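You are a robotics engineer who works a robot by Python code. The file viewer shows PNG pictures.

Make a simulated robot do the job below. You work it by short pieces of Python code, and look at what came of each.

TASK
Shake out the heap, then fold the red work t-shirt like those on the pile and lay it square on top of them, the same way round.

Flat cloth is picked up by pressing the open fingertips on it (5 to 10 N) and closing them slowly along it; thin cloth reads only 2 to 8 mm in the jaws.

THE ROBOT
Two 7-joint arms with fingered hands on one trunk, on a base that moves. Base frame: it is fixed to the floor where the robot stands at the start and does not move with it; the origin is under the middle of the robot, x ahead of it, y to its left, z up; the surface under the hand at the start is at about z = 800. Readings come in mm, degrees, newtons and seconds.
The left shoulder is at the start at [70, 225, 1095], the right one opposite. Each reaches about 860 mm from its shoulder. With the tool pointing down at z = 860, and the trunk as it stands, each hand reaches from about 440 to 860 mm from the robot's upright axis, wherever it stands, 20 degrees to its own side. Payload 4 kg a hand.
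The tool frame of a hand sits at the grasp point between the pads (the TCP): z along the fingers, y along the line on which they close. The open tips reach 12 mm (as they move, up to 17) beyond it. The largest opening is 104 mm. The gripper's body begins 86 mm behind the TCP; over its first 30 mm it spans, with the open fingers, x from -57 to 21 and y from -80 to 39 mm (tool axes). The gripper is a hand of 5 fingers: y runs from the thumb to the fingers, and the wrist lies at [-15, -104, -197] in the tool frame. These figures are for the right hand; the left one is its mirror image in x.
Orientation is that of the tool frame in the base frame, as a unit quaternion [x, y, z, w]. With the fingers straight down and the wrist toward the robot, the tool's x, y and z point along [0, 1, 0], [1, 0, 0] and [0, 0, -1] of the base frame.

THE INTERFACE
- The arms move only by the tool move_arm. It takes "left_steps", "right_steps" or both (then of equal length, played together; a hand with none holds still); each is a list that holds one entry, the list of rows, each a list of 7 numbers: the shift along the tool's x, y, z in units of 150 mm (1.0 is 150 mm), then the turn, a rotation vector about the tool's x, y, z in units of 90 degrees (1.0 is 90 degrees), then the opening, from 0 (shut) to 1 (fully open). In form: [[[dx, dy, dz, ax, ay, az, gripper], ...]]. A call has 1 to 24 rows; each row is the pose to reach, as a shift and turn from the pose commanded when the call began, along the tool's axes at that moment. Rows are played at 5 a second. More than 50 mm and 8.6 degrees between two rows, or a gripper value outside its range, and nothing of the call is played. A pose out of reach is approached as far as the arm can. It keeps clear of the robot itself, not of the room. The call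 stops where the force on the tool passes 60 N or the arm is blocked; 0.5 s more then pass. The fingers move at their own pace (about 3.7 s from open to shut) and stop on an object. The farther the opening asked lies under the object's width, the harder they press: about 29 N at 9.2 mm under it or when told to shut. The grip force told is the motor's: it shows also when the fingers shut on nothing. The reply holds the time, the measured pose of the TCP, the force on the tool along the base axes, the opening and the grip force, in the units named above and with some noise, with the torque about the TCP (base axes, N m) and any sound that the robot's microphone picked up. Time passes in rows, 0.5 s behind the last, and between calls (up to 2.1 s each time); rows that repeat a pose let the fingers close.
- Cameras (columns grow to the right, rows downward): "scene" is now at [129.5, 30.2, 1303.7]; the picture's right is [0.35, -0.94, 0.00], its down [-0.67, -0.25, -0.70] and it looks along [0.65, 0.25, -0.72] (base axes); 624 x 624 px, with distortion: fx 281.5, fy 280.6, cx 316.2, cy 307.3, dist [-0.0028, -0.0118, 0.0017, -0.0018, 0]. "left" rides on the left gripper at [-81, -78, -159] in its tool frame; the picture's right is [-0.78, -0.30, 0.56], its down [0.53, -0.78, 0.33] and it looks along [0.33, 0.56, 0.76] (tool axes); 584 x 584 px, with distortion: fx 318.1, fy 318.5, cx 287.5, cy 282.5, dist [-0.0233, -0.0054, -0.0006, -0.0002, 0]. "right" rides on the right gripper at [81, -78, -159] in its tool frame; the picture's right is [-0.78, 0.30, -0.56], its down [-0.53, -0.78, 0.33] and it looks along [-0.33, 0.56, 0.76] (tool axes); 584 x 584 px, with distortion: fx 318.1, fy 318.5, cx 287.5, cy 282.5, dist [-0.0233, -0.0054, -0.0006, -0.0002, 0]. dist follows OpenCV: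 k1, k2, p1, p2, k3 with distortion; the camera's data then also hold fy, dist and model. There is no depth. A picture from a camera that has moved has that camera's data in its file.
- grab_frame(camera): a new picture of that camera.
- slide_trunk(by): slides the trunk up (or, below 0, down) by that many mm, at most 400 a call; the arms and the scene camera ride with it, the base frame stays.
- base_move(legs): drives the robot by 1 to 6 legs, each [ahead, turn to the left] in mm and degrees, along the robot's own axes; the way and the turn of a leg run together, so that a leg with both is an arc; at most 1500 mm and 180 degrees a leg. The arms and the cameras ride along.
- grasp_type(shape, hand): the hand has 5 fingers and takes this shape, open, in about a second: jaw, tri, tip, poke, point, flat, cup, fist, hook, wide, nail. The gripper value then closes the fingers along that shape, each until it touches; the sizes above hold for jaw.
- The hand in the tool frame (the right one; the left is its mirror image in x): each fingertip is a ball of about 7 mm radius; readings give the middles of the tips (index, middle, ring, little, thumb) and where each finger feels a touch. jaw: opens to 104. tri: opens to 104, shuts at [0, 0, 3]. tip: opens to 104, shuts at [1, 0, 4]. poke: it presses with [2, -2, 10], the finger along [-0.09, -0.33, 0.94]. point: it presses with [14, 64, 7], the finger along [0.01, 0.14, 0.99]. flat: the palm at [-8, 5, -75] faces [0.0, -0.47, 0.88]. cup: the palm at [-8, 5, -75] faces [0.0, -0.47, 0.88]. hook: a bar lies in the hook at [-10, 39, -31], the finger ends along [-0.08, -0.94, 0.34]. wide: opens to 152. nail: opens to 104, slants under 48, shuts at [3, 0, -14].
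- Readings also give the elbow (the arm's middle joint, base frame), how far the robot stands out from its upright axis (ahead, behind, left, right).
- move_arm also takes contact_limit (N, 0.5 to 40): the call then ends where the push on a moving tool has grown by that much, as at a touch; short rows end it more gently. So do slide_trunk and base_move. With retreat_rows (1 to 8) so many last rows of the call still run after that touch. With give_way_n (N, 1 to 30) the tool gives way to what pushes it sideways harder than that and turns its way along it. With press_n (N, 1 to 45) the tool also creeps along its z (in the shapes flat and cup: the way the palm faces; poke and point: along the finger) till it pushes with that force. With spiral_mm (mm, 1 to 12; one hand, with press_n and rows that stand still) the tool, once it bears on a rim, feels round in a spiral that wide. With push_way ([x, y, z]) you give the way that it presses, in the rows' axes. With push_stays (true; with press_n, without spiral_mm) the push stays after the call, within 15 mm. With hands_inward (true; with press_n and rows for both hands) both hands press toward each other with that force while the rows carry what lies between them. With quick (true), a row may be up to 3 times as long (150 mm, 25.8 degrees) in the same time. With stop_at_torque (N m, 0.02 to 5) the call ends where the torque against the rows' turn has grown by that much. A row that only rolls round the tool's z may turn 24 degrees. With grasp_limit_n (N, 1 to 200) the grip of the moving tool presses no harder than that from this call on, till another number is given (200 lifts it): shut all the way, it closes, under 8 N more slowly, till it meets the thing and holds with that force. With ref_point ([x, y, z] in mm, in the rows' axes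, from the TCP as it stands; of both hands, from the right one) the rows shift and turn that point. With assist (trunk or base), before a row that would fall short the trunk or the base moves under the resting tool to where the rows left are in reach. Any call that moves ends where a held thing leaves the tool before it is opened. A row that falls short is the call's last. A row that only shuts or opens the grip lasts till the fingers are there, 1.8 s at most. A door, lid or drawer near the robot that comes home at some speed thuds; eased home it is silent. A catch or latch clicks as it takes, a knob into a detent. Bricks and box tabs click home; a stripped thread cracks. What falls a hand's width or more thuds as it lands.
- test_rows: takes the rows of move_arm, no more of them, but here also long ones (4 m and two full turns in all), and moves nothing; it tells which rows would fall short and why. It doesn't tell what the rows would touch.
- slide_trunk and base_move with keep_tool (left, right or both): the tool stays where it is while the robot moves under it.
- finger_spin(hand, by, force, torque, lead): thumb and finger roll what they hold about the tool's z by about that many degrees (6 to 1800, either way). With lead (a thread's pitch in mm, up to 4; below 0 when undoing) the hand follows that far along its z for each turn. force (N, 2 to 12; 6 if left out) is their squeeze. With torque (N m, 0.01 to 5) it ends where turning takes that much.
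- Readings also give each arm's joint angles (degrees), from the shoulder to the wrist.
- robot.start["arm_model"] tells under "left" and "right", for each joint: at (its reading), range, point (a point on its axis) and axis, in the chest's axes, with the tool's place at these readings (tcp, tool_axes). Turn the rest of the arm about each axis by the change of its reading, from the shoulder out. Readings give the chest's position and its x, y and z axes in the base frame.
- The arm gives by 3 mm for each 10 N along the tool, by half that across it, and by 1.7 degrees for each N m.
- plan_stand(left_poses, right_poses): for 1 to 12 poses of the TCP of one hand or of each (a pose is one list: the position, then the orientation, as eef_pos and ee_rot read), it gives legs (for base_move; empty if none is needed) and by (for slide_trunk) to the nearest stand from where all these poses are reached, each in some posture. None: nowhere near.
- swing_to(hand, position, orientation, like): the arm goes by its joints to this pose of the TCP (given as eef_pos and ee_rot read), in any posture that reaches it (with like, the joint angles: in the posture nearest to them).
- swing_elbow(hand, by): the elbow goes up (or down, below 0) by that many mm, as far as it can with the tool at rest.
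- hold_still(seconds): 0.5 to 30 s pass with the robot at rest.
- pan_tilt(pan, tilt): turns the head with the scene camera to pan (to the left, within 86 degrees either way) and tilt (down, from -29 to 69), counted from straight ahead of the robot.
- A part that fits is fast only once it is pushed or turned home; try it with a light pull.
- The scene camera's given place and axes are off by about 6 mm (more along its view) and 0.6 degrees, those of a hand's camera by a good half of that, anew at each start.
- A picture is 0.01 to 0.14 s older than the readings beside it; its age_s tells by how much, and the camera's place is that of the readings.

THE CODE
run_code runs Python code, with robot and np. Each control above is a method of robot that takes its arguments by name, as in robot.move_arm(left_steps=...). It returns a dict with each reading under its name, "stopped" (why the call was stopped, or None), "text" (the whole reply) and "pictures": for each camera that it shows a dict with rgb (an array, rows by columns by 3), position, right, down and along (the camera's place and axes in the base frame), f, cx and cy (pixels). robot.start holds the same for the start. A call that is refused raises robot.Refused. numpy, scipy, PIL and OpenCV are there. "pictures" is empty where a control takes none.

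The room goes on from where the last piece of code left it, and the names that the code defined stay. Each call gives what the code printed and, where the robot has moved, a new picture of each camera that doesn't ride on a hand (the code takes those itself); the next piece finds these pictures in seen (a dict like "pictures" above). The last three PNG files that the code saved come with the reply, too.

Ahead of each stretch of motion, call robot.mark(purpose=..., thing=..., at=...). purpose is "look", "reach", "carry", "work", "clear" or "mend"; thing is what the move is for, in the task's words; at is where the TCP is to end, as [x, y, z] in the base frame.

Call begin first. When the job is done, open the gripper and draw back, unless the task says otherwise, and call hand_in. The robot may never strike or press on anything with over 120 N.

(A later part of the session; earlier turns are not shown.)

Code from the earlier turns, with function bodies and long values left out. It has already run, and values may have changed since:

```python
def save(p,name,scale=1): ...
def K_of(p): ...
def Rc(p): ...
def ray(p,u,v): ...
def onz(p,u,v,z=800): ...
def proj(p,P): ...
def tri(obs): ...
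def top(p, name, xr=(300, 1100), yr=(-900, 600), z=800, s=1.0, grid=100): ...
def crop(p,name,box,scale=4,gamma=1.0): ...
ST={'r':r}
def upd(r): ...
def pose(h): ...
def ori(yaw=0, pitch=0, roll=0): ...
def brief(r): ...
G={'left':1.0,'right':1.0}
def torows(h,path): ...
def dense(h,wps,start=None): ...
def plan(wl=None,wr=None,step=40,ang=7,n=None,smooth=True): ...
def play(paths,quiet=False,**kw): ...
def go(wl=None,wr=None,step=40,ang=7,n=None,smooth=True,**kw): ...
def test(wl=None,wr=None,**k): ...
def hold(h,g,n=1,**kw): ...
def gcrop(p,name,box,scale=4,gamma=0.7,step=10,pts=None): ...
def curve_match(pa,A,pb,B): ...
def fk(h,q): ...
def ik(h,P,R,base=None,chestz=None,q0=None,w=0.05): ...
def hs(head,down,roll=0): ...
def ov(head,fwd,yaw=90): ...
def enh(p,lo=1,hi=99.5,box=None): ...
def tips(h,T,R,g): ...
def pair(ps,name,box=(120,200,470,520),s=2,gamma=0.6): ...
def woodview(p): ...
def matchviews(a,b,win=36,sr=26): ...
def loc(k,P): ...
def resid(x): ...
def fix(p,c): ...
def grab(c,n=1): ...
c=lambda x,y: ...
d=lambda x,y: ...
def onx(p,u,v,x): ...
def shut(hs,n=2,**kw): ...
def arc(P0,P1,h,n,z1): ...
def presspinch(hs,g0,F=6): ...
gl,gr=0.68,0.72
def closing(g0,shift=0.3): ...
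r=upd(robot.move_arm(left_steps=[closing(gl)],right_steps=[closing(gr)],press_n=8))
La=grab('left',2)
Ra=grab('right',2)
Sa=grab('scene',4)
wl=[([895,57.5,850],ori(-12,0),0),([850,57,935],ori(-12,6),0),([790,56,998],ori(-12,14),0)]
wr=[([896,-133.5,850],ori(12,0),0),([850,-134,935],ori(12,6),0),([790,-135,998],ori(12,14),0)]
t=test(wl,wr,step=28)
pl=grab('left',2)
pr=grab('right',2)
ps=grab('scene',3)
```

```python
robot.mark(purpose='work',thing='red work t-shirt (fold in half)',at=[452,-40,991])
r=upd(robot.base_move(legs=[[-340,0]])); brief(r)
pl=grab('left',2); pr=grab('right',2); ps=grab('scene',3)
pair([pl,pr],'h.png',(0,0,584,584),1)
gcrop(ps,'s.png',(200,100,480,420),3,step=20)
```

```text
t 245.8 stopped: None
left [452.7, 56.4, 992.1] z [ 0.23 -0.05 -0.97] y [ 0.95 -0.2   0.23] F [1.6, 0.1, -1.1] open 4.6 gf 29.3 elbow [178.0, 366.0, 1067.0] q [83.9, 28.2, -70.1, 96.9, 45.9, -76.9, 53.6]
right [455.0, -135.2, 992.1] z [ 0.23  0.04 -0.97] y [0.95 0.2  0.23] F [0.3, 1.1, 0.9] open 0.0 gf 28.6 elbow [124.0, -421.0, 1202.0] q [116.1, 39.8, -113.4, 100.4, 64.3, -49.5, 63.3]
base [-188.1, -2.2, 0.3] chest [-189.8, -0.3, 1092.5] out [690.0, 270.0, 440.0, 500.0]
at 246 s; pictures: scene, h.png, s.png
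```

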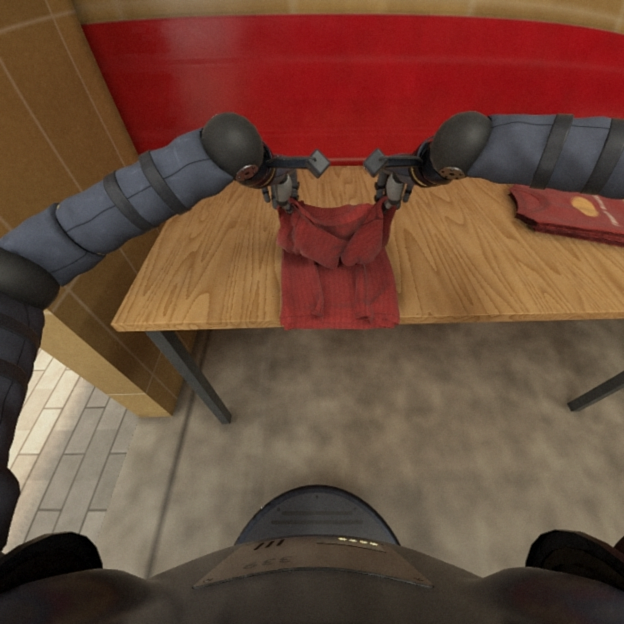

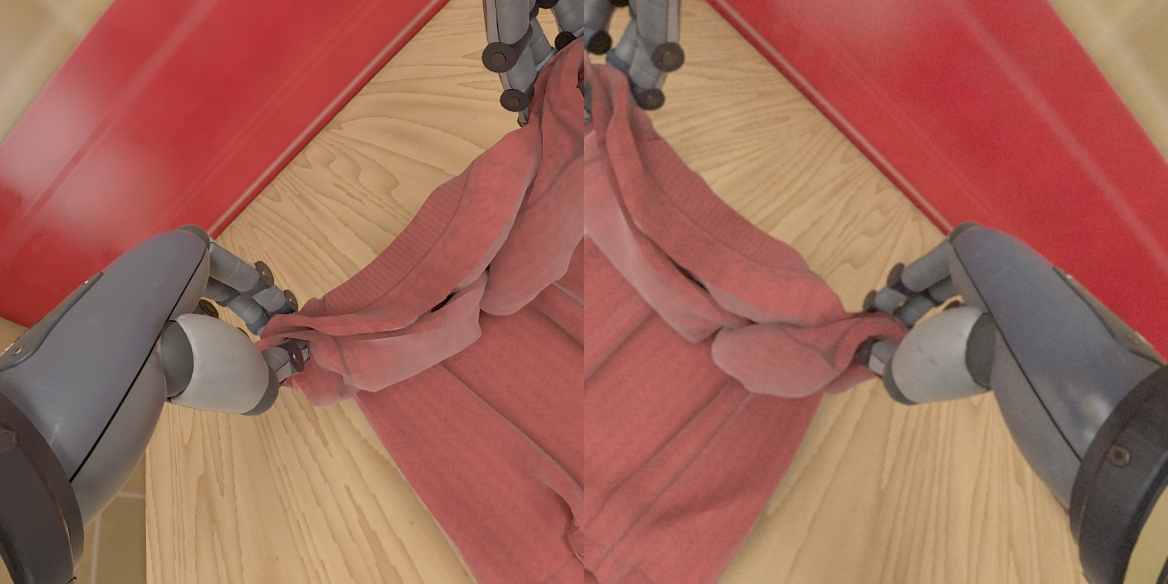

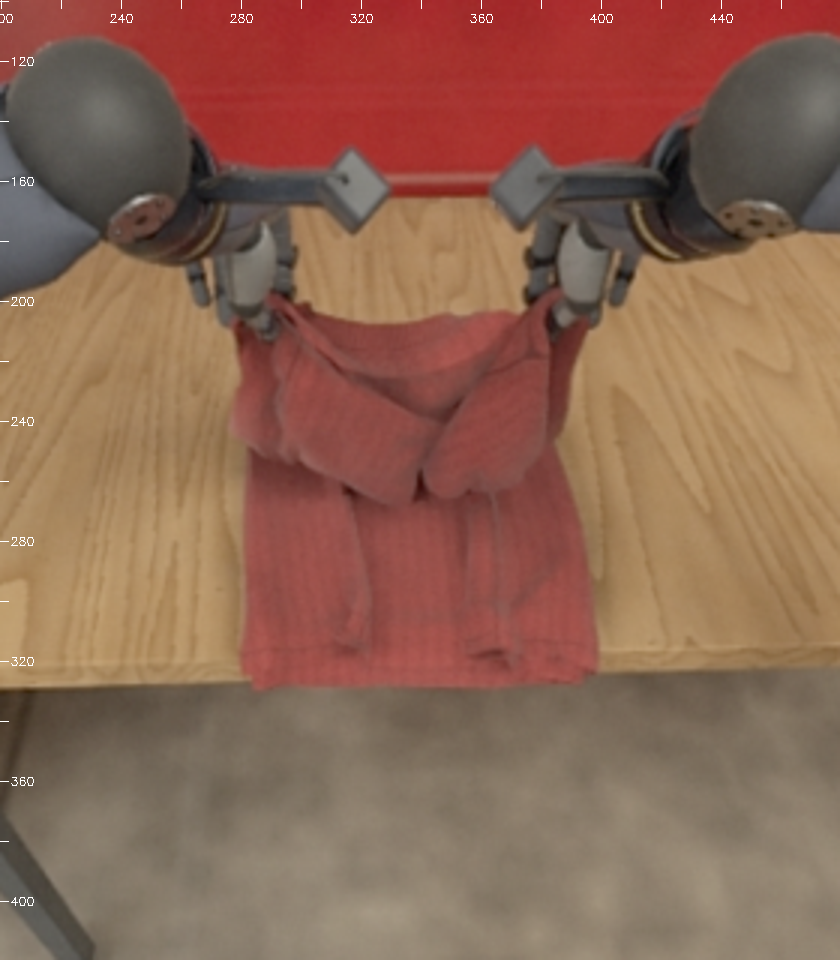

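```python
for a in [[(pl,303,298),(ps,302,200.5)],[(pr,256,293),(ps,378,203)],[(pl,470,168),(pr,185,225)]]:
    print(tri(a))
for (u,v) in [(281,322),(284,329),(340,328),(395,327),(399,320),(282,270),(389,262)]:
    print((u,v),onz(ps,u,v,803).round())
gcrop(pl,'a.png',(220,60,584,430),2.5,step=20)
gcrop(pr,'b.png',(0,60,364,430),2.5,step=20)
```

```text
(array([ 462.43561457,   30.58410921, 1005.04251861]), [array([ 2.9, -0.7]), array([-0.7, -0.5])])
(array([ 446.71726355, -108.68469432, 1010.48672436]), [array([ 9.8, 16.3]), array([-5. , -1.4])])
(array([ 422.52556615,  -55.64130583, 1037.40593912]), [array([-2.8, -3.1]), array([-2.9,  2.7])])
(281, 322) [311.  79. 803.]
(284, 329) [292.  71. 803.]
(340, 328) [294. -49. 803.]
(395, 327) [ 297. -168.  803.]
(399, 320) [ 316. -180.  803.]
(282, 270) [477.  90. 803.]
(389, 262) [ 507. -189.  803.]
at 246 s; pictures: a.png, b.png
```

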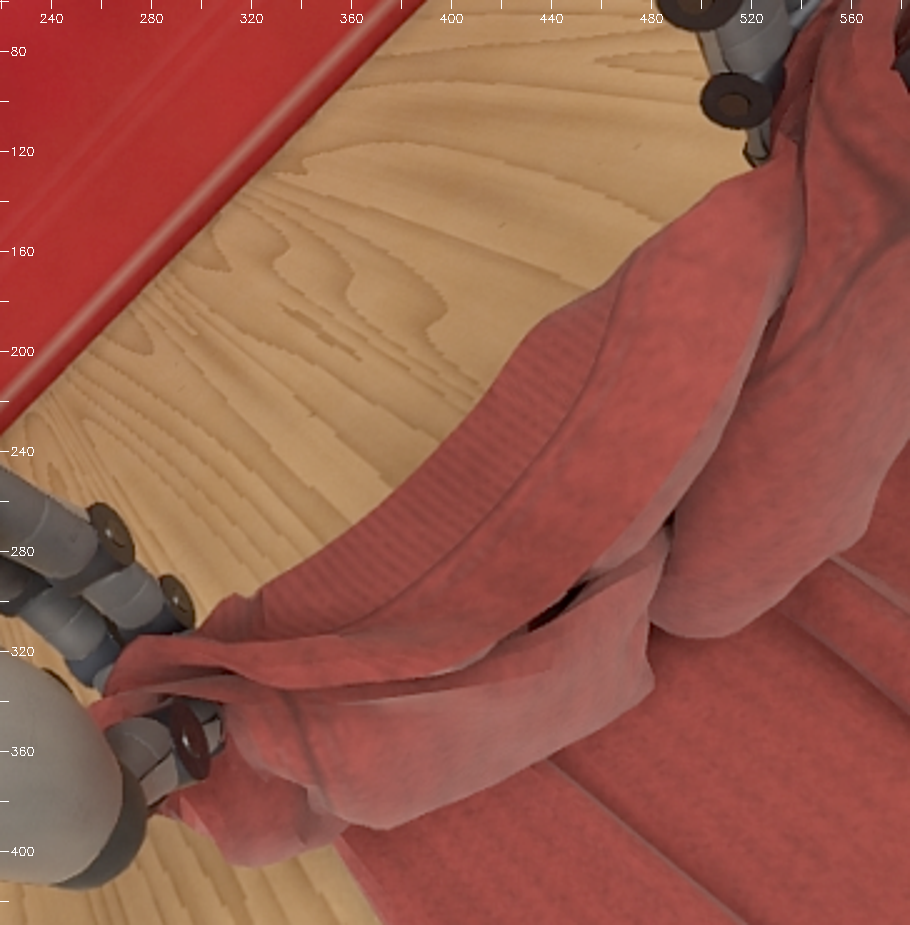

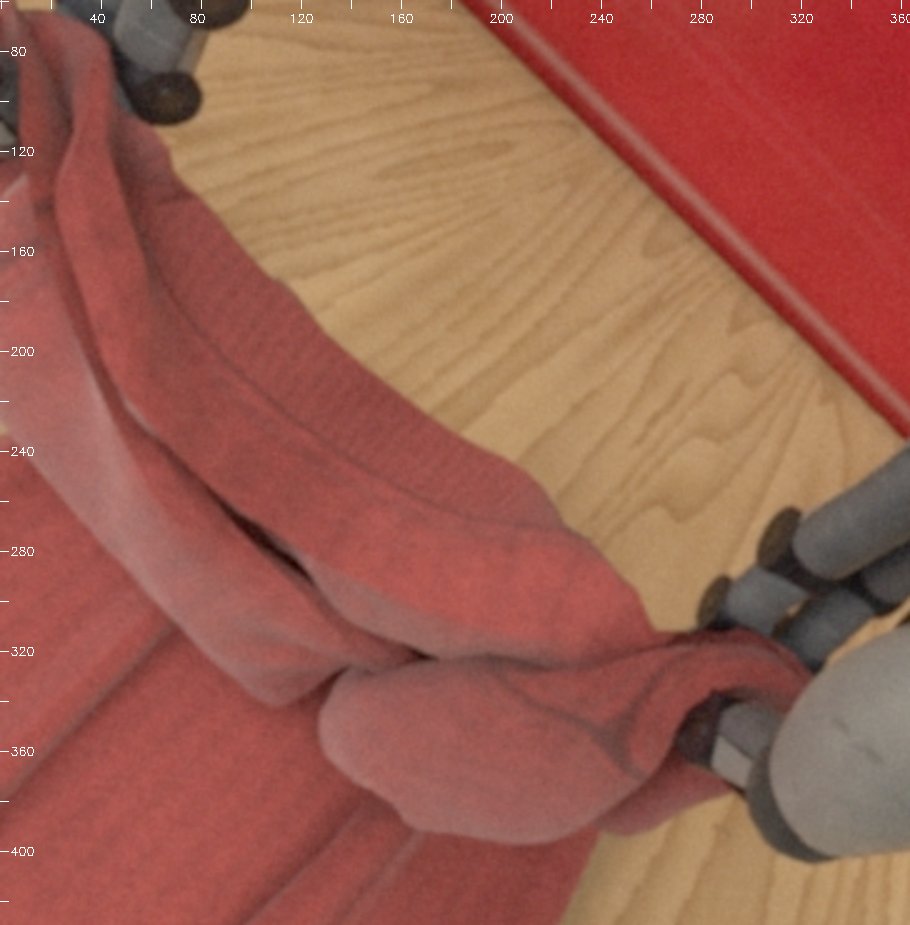

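```python
robot.mark(purpose='work',thing='red work t-shirt (fold in half)',at=[362,-43,872])
wl=[([405,54,945],ori(-12,28),0),([362,52,872],ori(-12,42),0)]
wr=[([407,-138,945],ori(12,28),0),([366,-140,872],ori(12,42),0)]
t=test(wl,wr,step=25)
if t['text'].startswith('every'):
    go(wl,wr,step=25)
pl=grab('left',2); pr=grab('right',2); ps=grab('scene',3)
pair([pl,pr],'h.png',(0,0,584,584),1)
gcrop(ps,'s.png',(240,190,440,360),4.5,step=10)
top(ps,'t.png',(250,750),(-300,200),z=815,s=1.8,grid=50)
```

```text
7 rows; every row is in reach
left fingertips at the last pose, as now bent (base frame): [[374.0, 42.0, 877.0], [374.0, 60.0, 874.0], [371.0, 79.0, 873.0], [368.0, 95.0, 884.0], [360.0, 50.0, 869.0]]
right fingertips at the last pose, as now bent (base frame): [[377.0, -130.0, 876.0], [377.0, -150.0, 873.0], [372.0, -167.0, 872.0], [368.0, -182.0, 883.0], [363.0, -137.0, 869.0]]
t 247.6 stopped: None
left [362.6, 52.0, 871.7] z [ 0.66 -0.14 -0.74] y [ 0.72 -0.15  0.67] F [2.8, 0.6, -0.3] open 2.3 gf 28.6 elbow [107.0, 416.0, 947.0] q [57.0, 38.5, -83.9, 124.1, -17.5, -72.3, 84.5]
right [366.2, -140.4, 871.5] z [ 0.65  0.14 -0.75] y [0.73 0.15 0.67] F [1.0, 0.8, 3.3] open 0.0 gf 29.0 elbow [95.0, -477.0, 1067.0] q [85.5, 53.0, -115.9, 127.8, -18.2, -65.5, 108.4]
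base [-188.0, -2.2, 0.3] chest [-188.9, -0.4, 1092.4] out [580.0, 270.0, 480.0, 550.0]
  > left joints allow a turn about the tool's z of: [100.0, -90.0]
  > right joints allow a turn about the tool's z of: [90.0, -320.0]
at 248 s; pictures: scene, h.png, s.png, t.png
```

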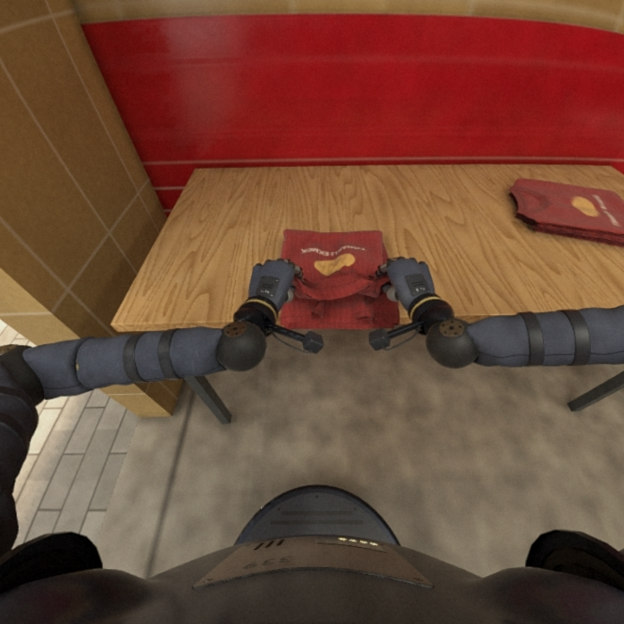

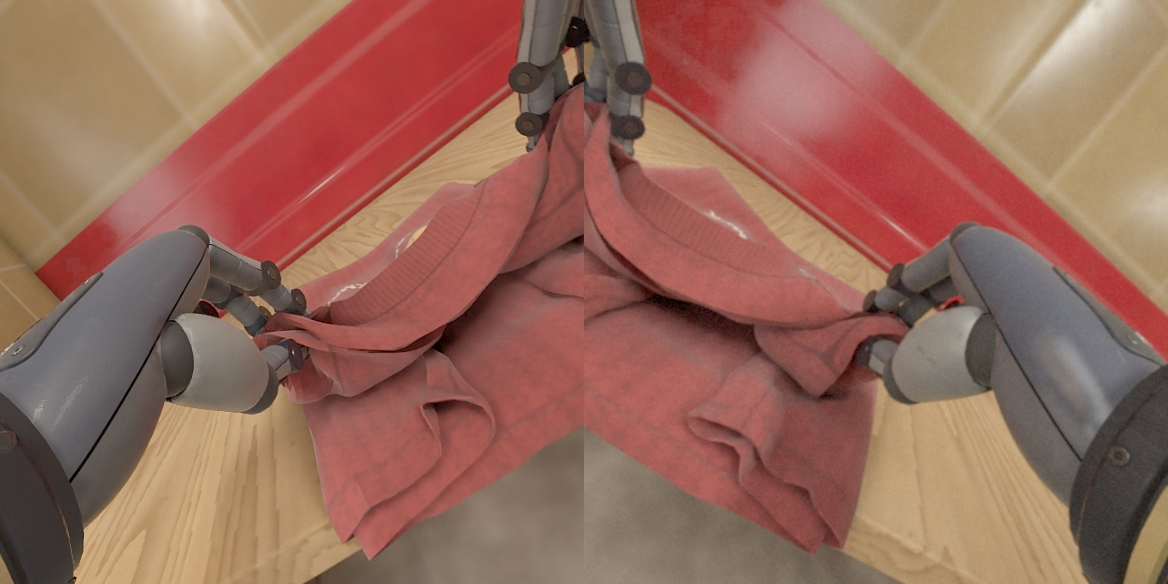

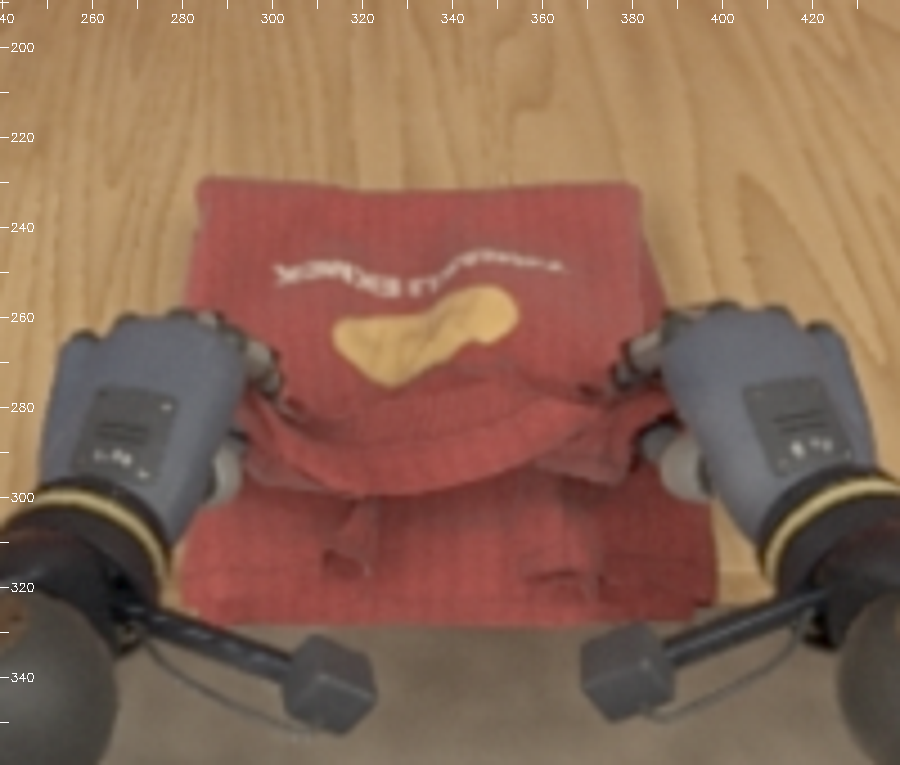

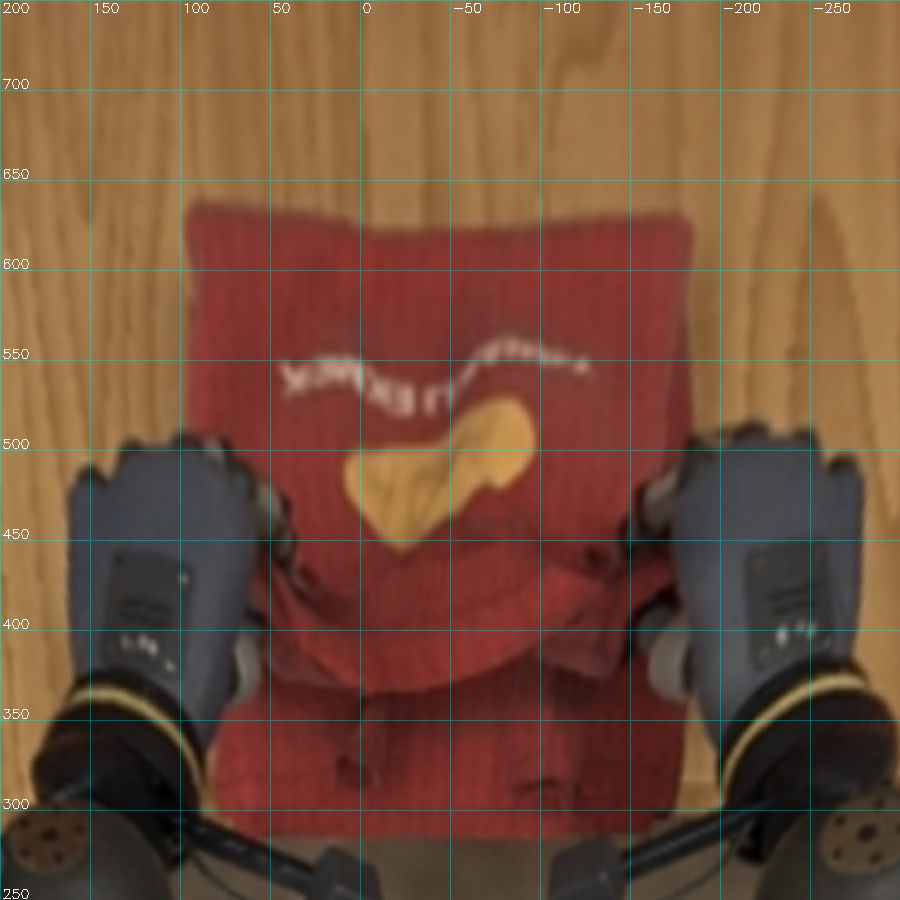

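```python
robot.mark(purpose='work',thing='red work t-shirt (fold in half)',at=[329,-48,843])
wl=[([327,52,843],ori(-12,46),0)]
wr=[([330,-148,843],ori(12,46),0)]
t=test(wl,wr,step=12)
if t['text'].startswith('every'):
    go(wl,wr,step=12)
pl=grab('left',2); pr=grab('right',2); ps=grab('scene',3)
pair([pl,pr],'h.png',(0,0,584,584),1)
gcrop(ps,'s.png',(240,190,440,360),4.5,step=10)
top(ps,'t.png',(250,750),(-300,200),z=818,s=1.8,grid=50)
```

```text
4 rows; every row is in reach
left fingertips at the last pose, as now bent (base frame): [[336.0, 38.0, 847.0], [340.0, 62.0, 846.0], [335.0, 79.0, 844.0], [331.0, 95.0, 855.0], [325.0, 49.0, 841.0]]
right fingertips at the last pose, as now bent (base frame): [[340.0, -138.0, 849.0], [341.0, -157.0, 845.0], [336.0, -175.0, 843.0], [331.0, -190.0, 854.0], [327.0, -145.0, 840.0]]
t 249.4 stopped: None
left [327.2, 51.9, 843.4] z [ 0.7  -0.15 -0.7 ] y [ 0.68 -0.15  0.71] F [2.2, 0.7, 0.8] open 2.0 gf 29.0 elbow [85.0, 420.0, 921.0] q [49.9, 39.4, -87.3, 126.4, -30.7, -74.0, 87.9]
right [330.6, -147.3, 843.3] z [ 0.71  0.15 -0.69] y [0.68 0.15 0.72] F [2.1, 0.8, 2.9] open 0.0 gf 28.8 elbow [80.0, -484.0, 1039.0] q [77.4, 54.9, -118.9, 130.1, -33.8, -71.2, 112.7]
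base [-188.0, -2.2, 0.3] chest [-188.9, -0.3, 1092.6] out [540.0, 270.0, 480.0, 560.0]
  > left joints allow a turn about the tool's z of: [110.0, -100.0]
  > right joints allow a turn about the tool's z of: [70.0, -310.0]
at 249 s; pictures: scene, h.png, s.png, t.png
```

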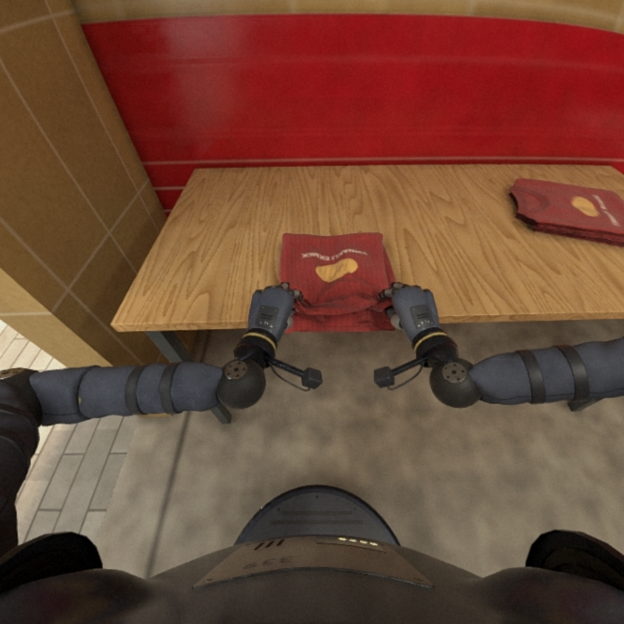

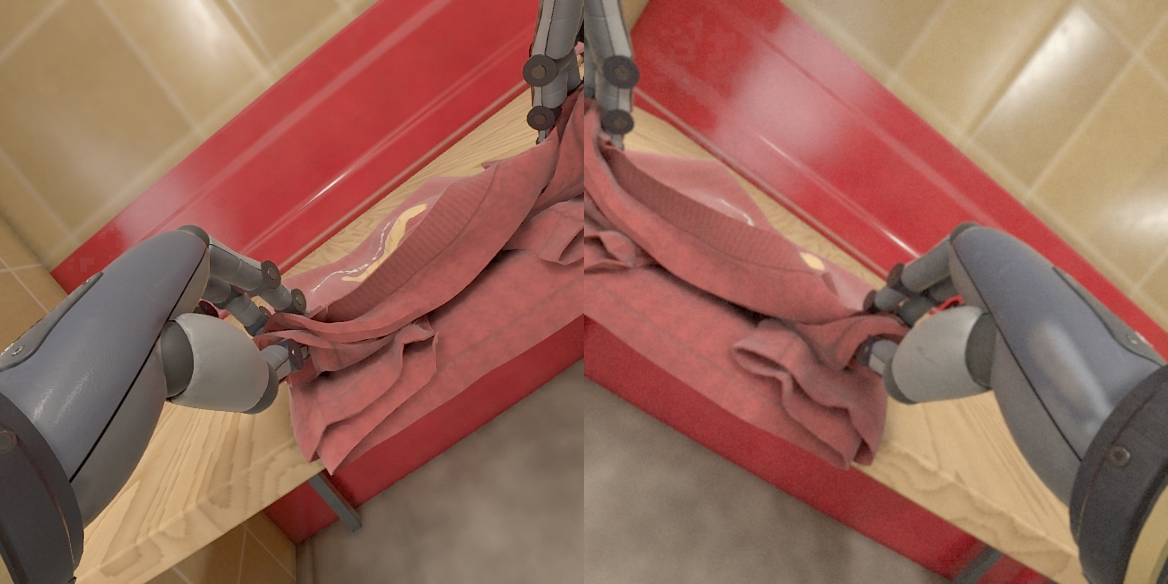

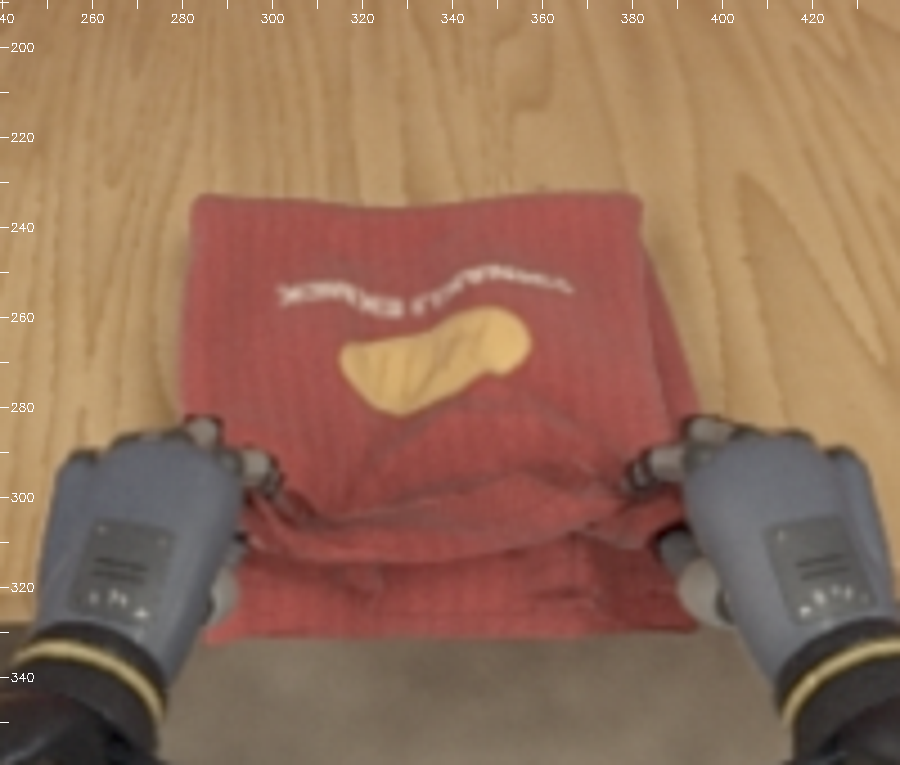

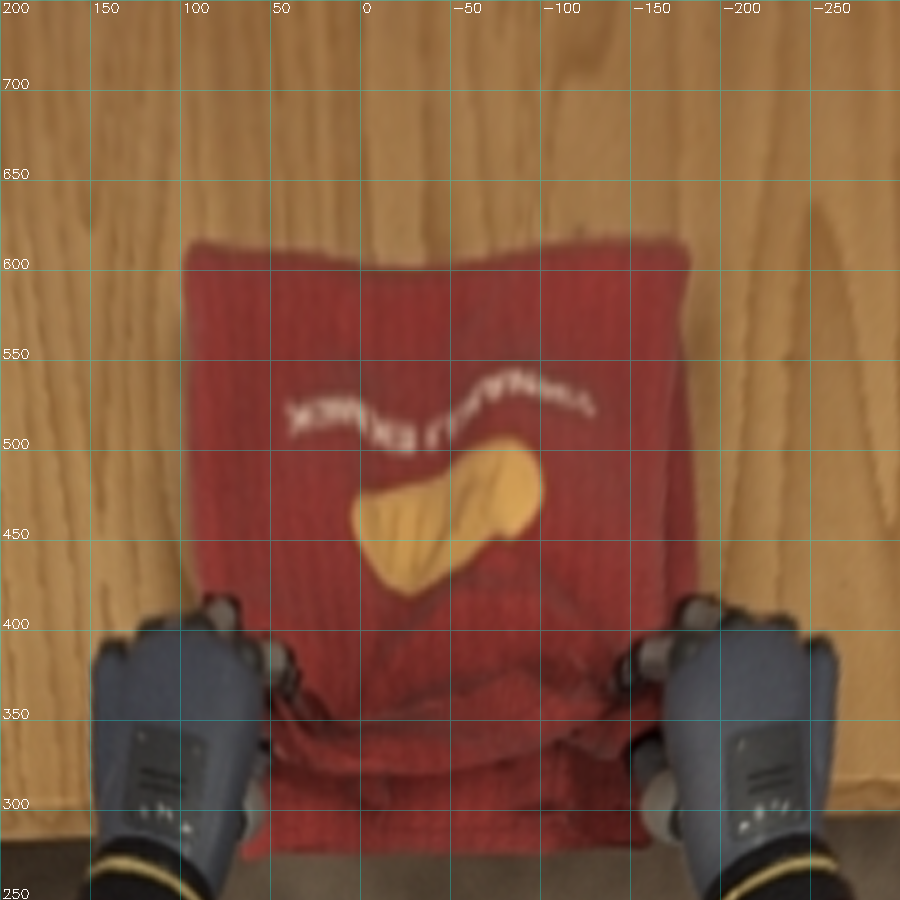

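```python
gcrop(pl,'a.png',(220,200,520,500),3.2,step=20)
gcrop(pr,'b.png',(64,200,364,500),3.2,step=20)
print(tri([(pl,332,474),(ps,286,333)]))
print(tri([(pr,265,468),(ps,394,330)]))
for p,n in ((pl,'l'),(pr,'r')):
    print(n,np.round(p['position']))
print(onz(pl,200,555,801),onz(pl,320,458,801),onz(pr,290,440,801),onz(pr,480,560,801))
```

```text
(array([293.24910448,  68.88775847, 785.73808357]), [array([ 0.6, -1.5]), array([-0.3,  0.2])])
(array([ 297.31450381, -170.01741424,  790.72655151]), [array([-2.2, -2.4]), array([0.7, 0.3])])
l [151.   8. 899.]
r [ 150. -102.  897.]
[273.19962966 139.63490129 801.        ] [287.23324627  66.46912673 801.        ] [ 315.45852254 -181.20015486  801.        ] [ 314.12016718 -340.02203547  801.        ]
at 249 s; pictures: a.png, b.png
```

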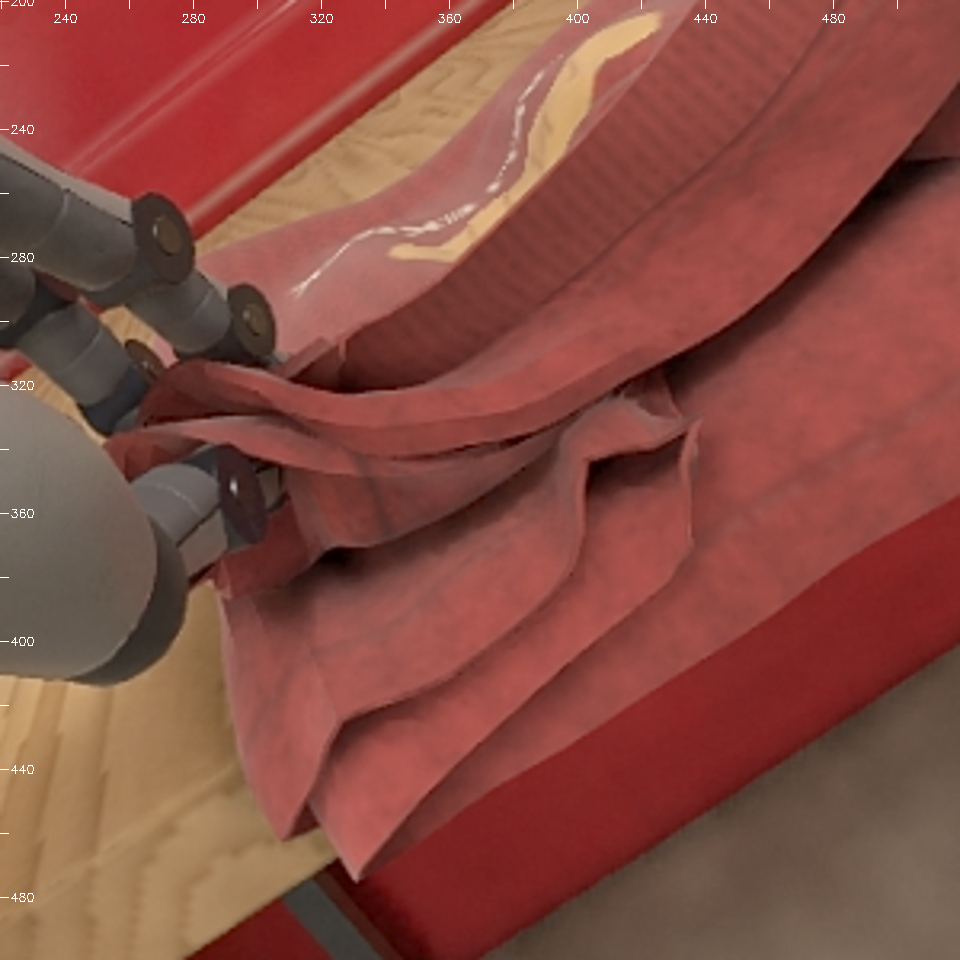

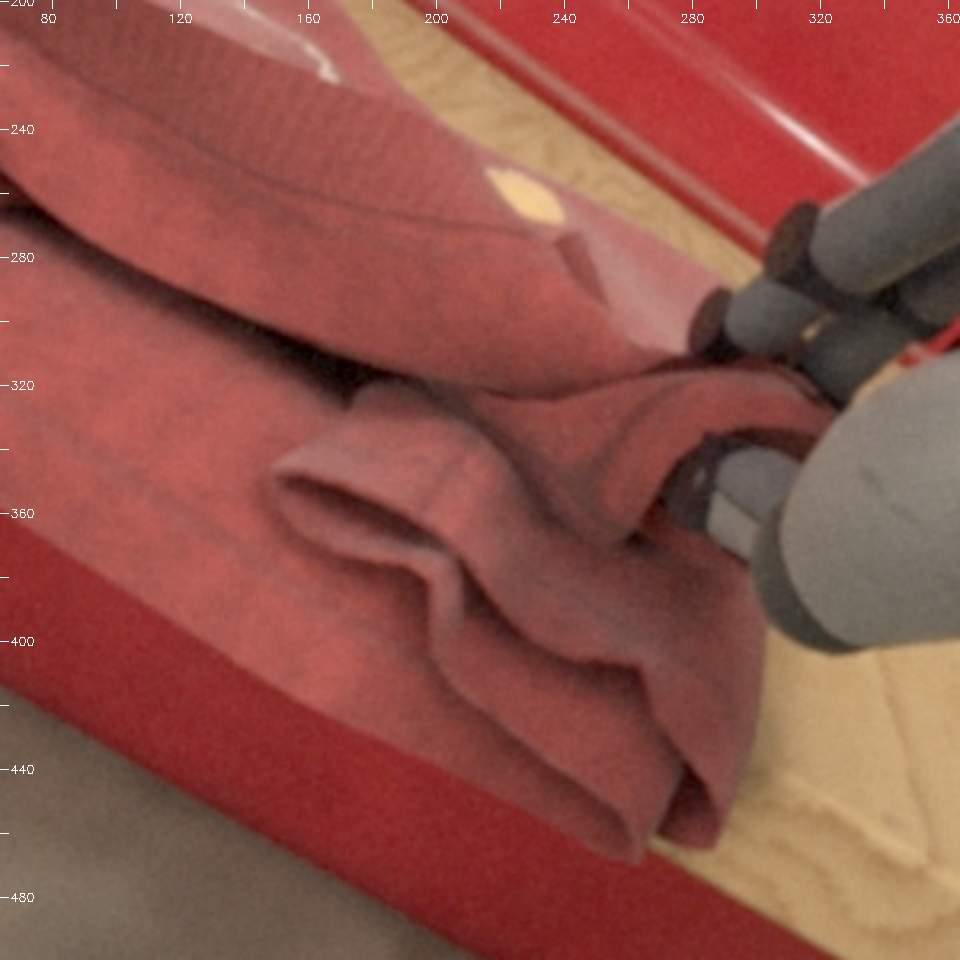

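```python
robot.mark(purpose='clear',thing='red work t-shirt (let go of the shoulders)',at=[305,-48,839])
wl=[([326,52,843],ori(-12,46),0.12),([318,53,841],ori(-12,46),0.26),([304,55,839],ori(-12,46),0.36)]
wr=[([329,-148,843],ori(12,46),0.12),([321,-149,841],ori(12,46),0.26),([307,-151,839],ori(12,46),0.36)]
P={'left':[], 'right':[]}
for h,w in (('left',wl),('right',wr)):
    p0,R0=pose(h)
    P[h]=[(p0,w[0][1],0.06),w[0],(np.add(w[0][0],w[1][0])/2,w[1][1],0.19),w[1],(np.add(w[1][0],w[2][0])/2,w[1][1],0.32),w[2]]
play(P)
pl=grab('left',2); pr=grab('right',2); ps=grab('scene',3)
pair([pl,pr],'h.png',(0,0,584,584),1)
gcrop(ps,'s.png',(240,190,440,360),4.5,step=10)
```

```text
t 251.0 stopped: None
left [304.0, 55.2, 838.7] z [ 0.71 -0.15 -0.69] y [ 0.68 -0.14  0.72] F [2.7, -0.2, -0.7] open 36.8 gf 0.0 elbow [73.0, 423.0, 911.0] q [46.8, 40.2, -88.3, 129.3, -34.9, -76.6, 88.1]
right [306.7, -151.8, 839.1] z [ 0.7   0.15 -0.7 ] y [0.68 0.15 0.72] F [1.7, 0.6, 1.2] open 36.0 gf 0.1 elbow [71.0, -490.0, 1036.0] q [76.4, 56.5, -121.1, 133.4, -36.3, -73.6, 112.5]
base [-188.0, -2.2, 0.3] chest [-189.2, -0.3, 1092.3] out [530.0, 270.0, 490.0, 560.0]
  > left joints allow a turn about the tool's z of: [110.0, -100.0]
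  > right joints allow a turn about the tool's z of: [110.0, -90.0]
at 251 s; pictures: scene, h.png, s.png
```

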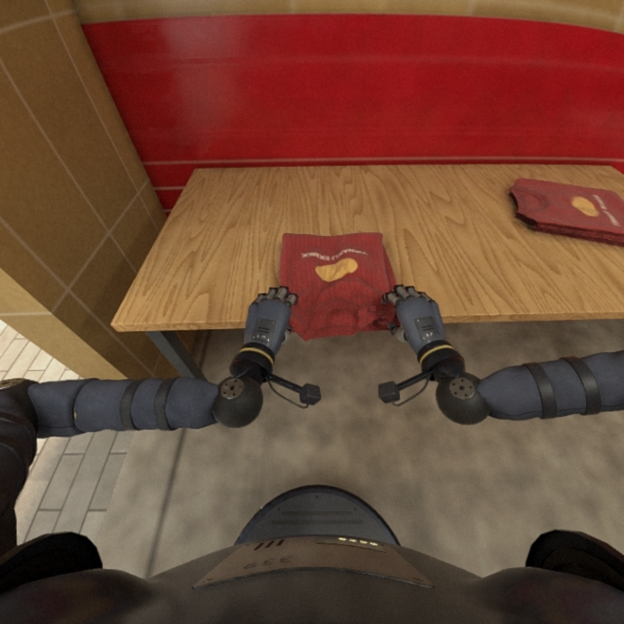

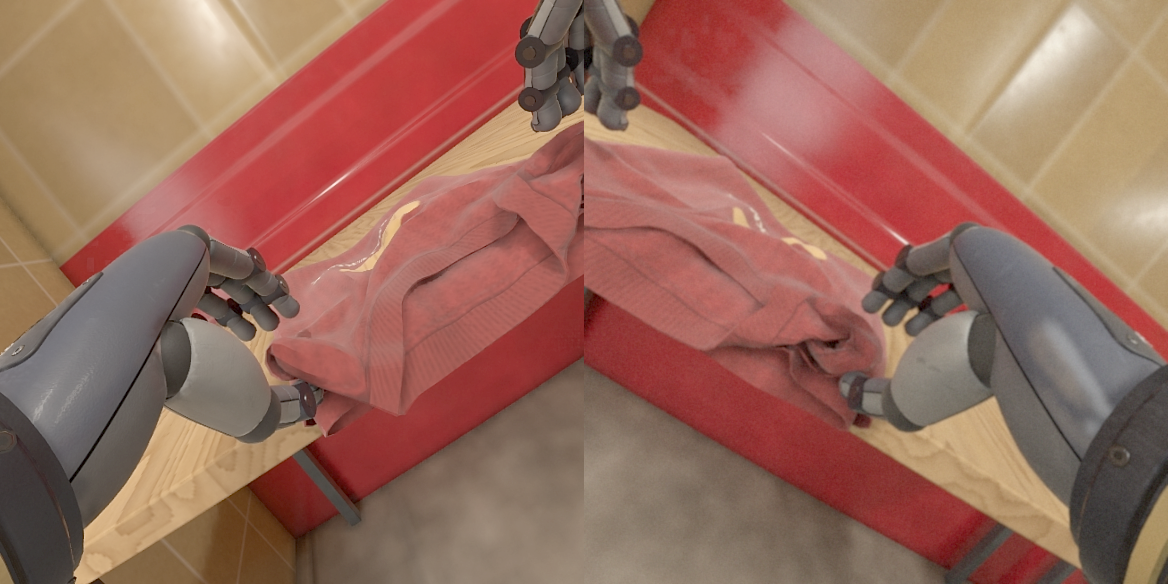

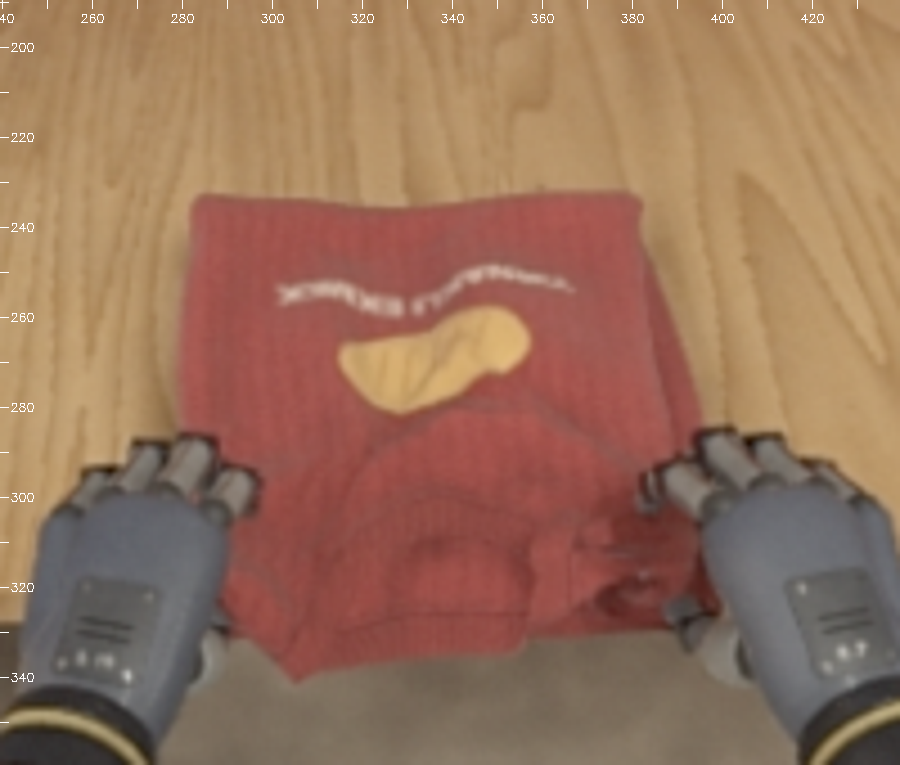

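```python
pl=grab('left',4); pr=grab('right',4); ps=grab('scene',4)
gcrop(pl,'a.png',(240,100,584,460),2.8,step=20,gamma=0.8)
gcrop(pr,'b.png',(80,200,340,460),3.8,step=20,gamma=0.8)
gcrop(ps,'s.png',(320,270,420,350),9,step=10)
```

```text
at 252 s; pictures: a.png, b.png, s.png
```

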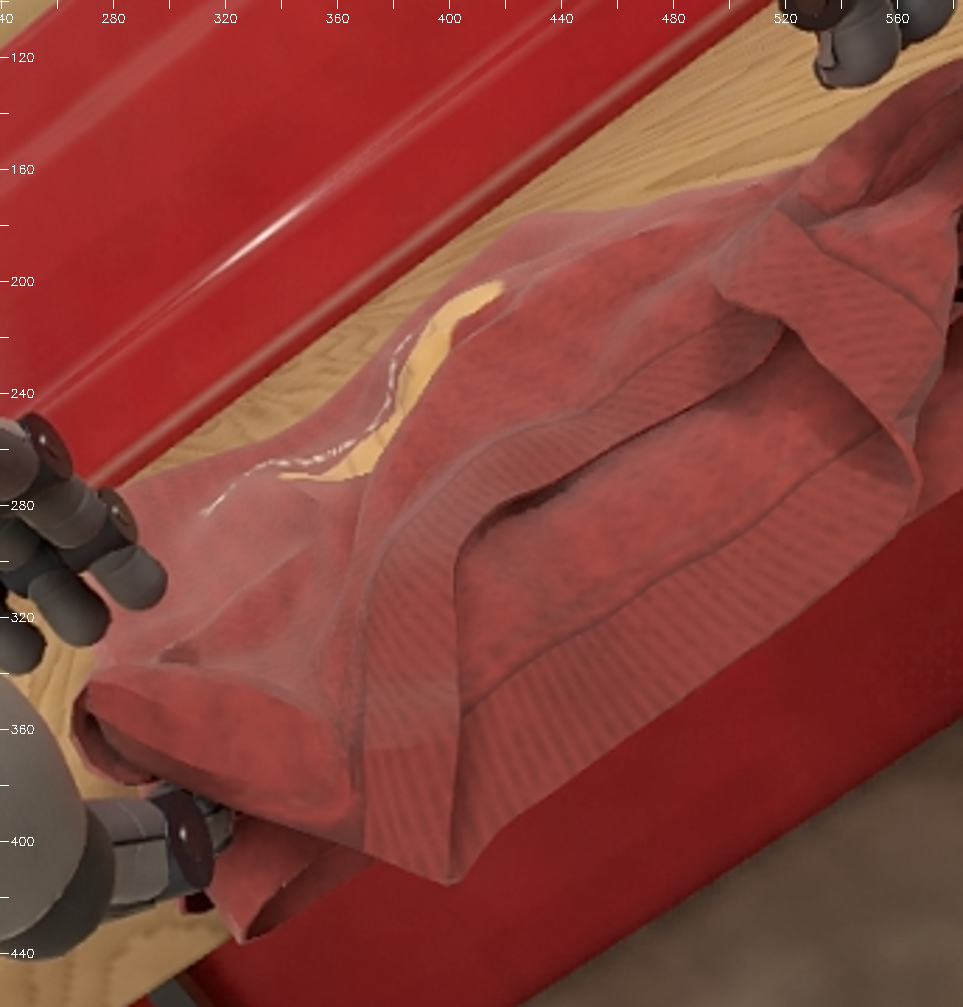

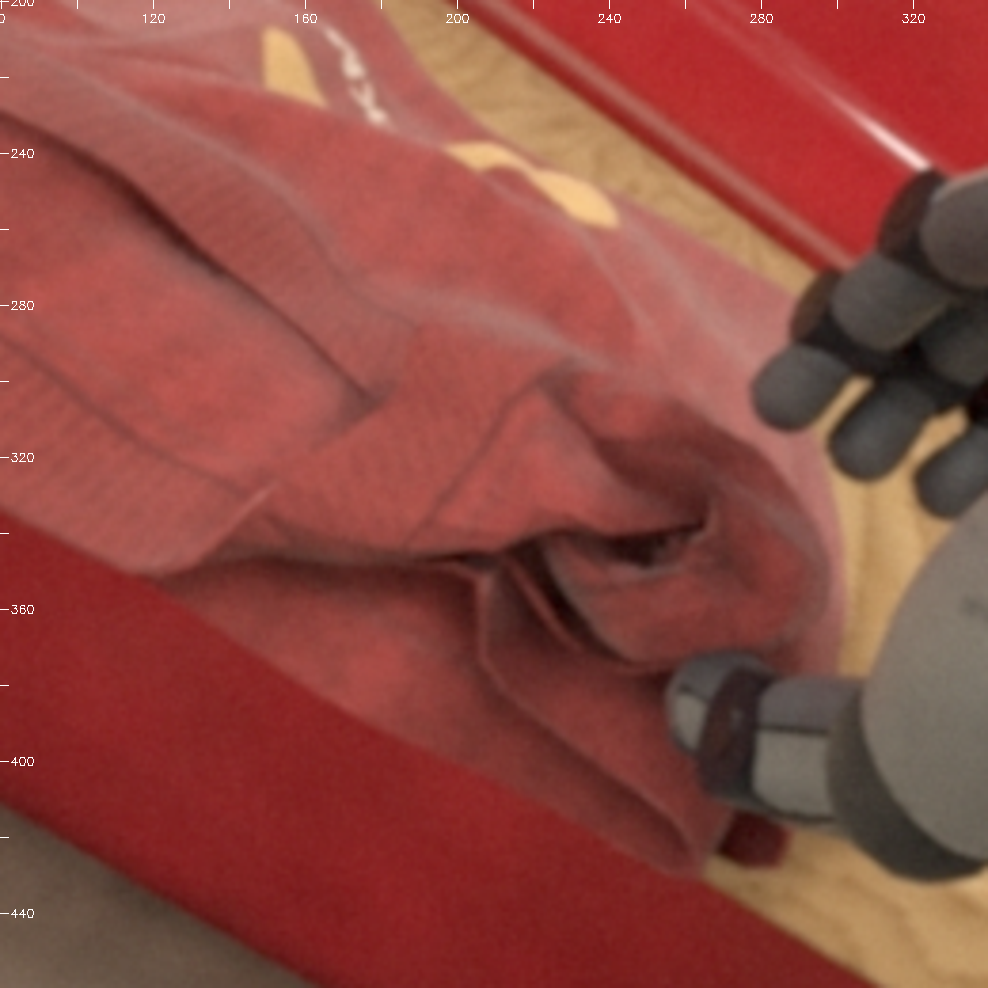

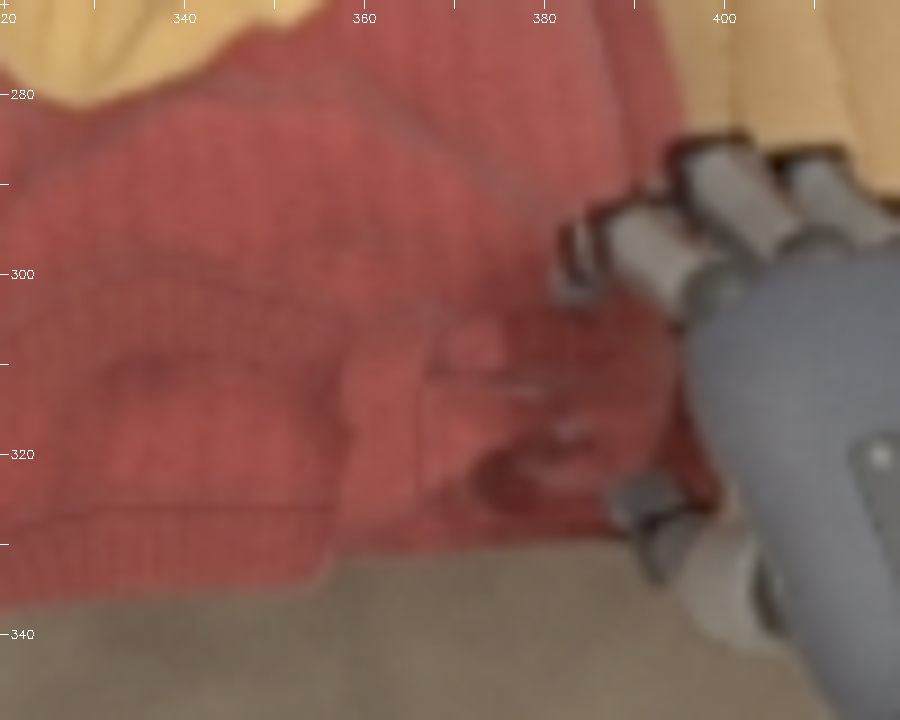

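```python
for n,a in dict(neckR=[(pl,497,202),(pr,189,285),(ps,358,309)],seamR=[(pl,516,174),(pr,224,296),(ps,366,307)],
  bandend=[(pl,567,275),(pr,150,327),(ps,356,328)],cross=[(pl,519,214),(pr,180,304)],seamlow=[(pl,577,216),(pr,188,343),(ps,366,326)],
  pit=[(pr,267,335),(ps,383,319)],neckL=[(pl,401,415),(ps,305.5,341)],bandR=[(pl,561,288),(pr,122,351),(ps,354,335)],
  shR=[(pr,297,350),(ps,394,315)],fold2=[(pl,527,181),(pr,222,302)]).items():
    X,e=tri(a); print(n,X.round(),e)
print(tips('right',*pose('right'),0.36))
print(tips('left',*pose('left'),0.36))
for k in ST['r']:
    if 'tip' in k or 'finger' in k: print(k,ST['r'][k])
```

```text
neckR [320. -87. 833.] [array([-3.4,  3.8]), array([ 6.4, -1.4]), array([-0.1,  1.3])]
seamR [ 322. -105.  839.] [array([-2.3,  4.3]), array([ 2.3, -3. ]), array([0.9, 0.7])]
bandend [294. -84. 798.] [array([-16.5, -13.1]), array([-6.3, 11.7]), array([-0.3,  1.4])]
cross [304. -88. 825.] [array([2., 2.]), array([ 1.5, -2.1])]
seamlow [ 293. -105.  812.] [array([-1.4,  0.8]), array([ 0.3, -0.6]), array([0.3, 0.2])]
pit [ 290. -135.  842.] [array([-1.7, -0.8]), array([ 0.5, -0. ])]
neckL [272.  25. 787.] [array([ 0.4, -0.3]), array([-0.1,  0. ])]
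bandR [288. -79. 788.] [array([ 1.2, -2.5]), array([-1.2,  2.3]), array([-0.6, -0.3])]
shR [ 300. -158.  841.] [array([0.7, 0.4]), array([-0.2, -0. ])]
fold2 [ 315. -106.  835.] [array([0.2, 0.2]), array([ 0.2, -0.2])]
[[ 325.07875918 -141.74334081  855.45858237]
 [ 329.34697249 -158.21334508  854.73656107]
 [ 330.11111971 -175.44064337  857.49994172]
 [ 289.88444373 -155.37821853  818.54782689]
 [ 306.7        -151.8         839.1       ]]
[[322.35166796  45.28771651 855.17669017]
 [326.534258    61.7785957  854.43047028]
 [327.19152377  79.0172434  857.15021794]
 [287.26729621  58.63102166 818.05531269]
 [304.          55.2        838.7       ]]
left_fingertips [[-6.4, 25.1, 3.7], [11.7, 26.1, 4.0], [28.1, 25.7, 0.2], [42.6, 28.0, -11.7], [-0.3, -27.3, 3.0]]
right_fingertips [[6.2, 26.0, 4.3], [-11.0, 26.0, 4.0], [-28.1, 26.2, -0.4], [-42.9, 27.8, -12.0], [0.3, -27.0, 3.0]]
at 252 s; pictures: none, as the robot has not moved
```

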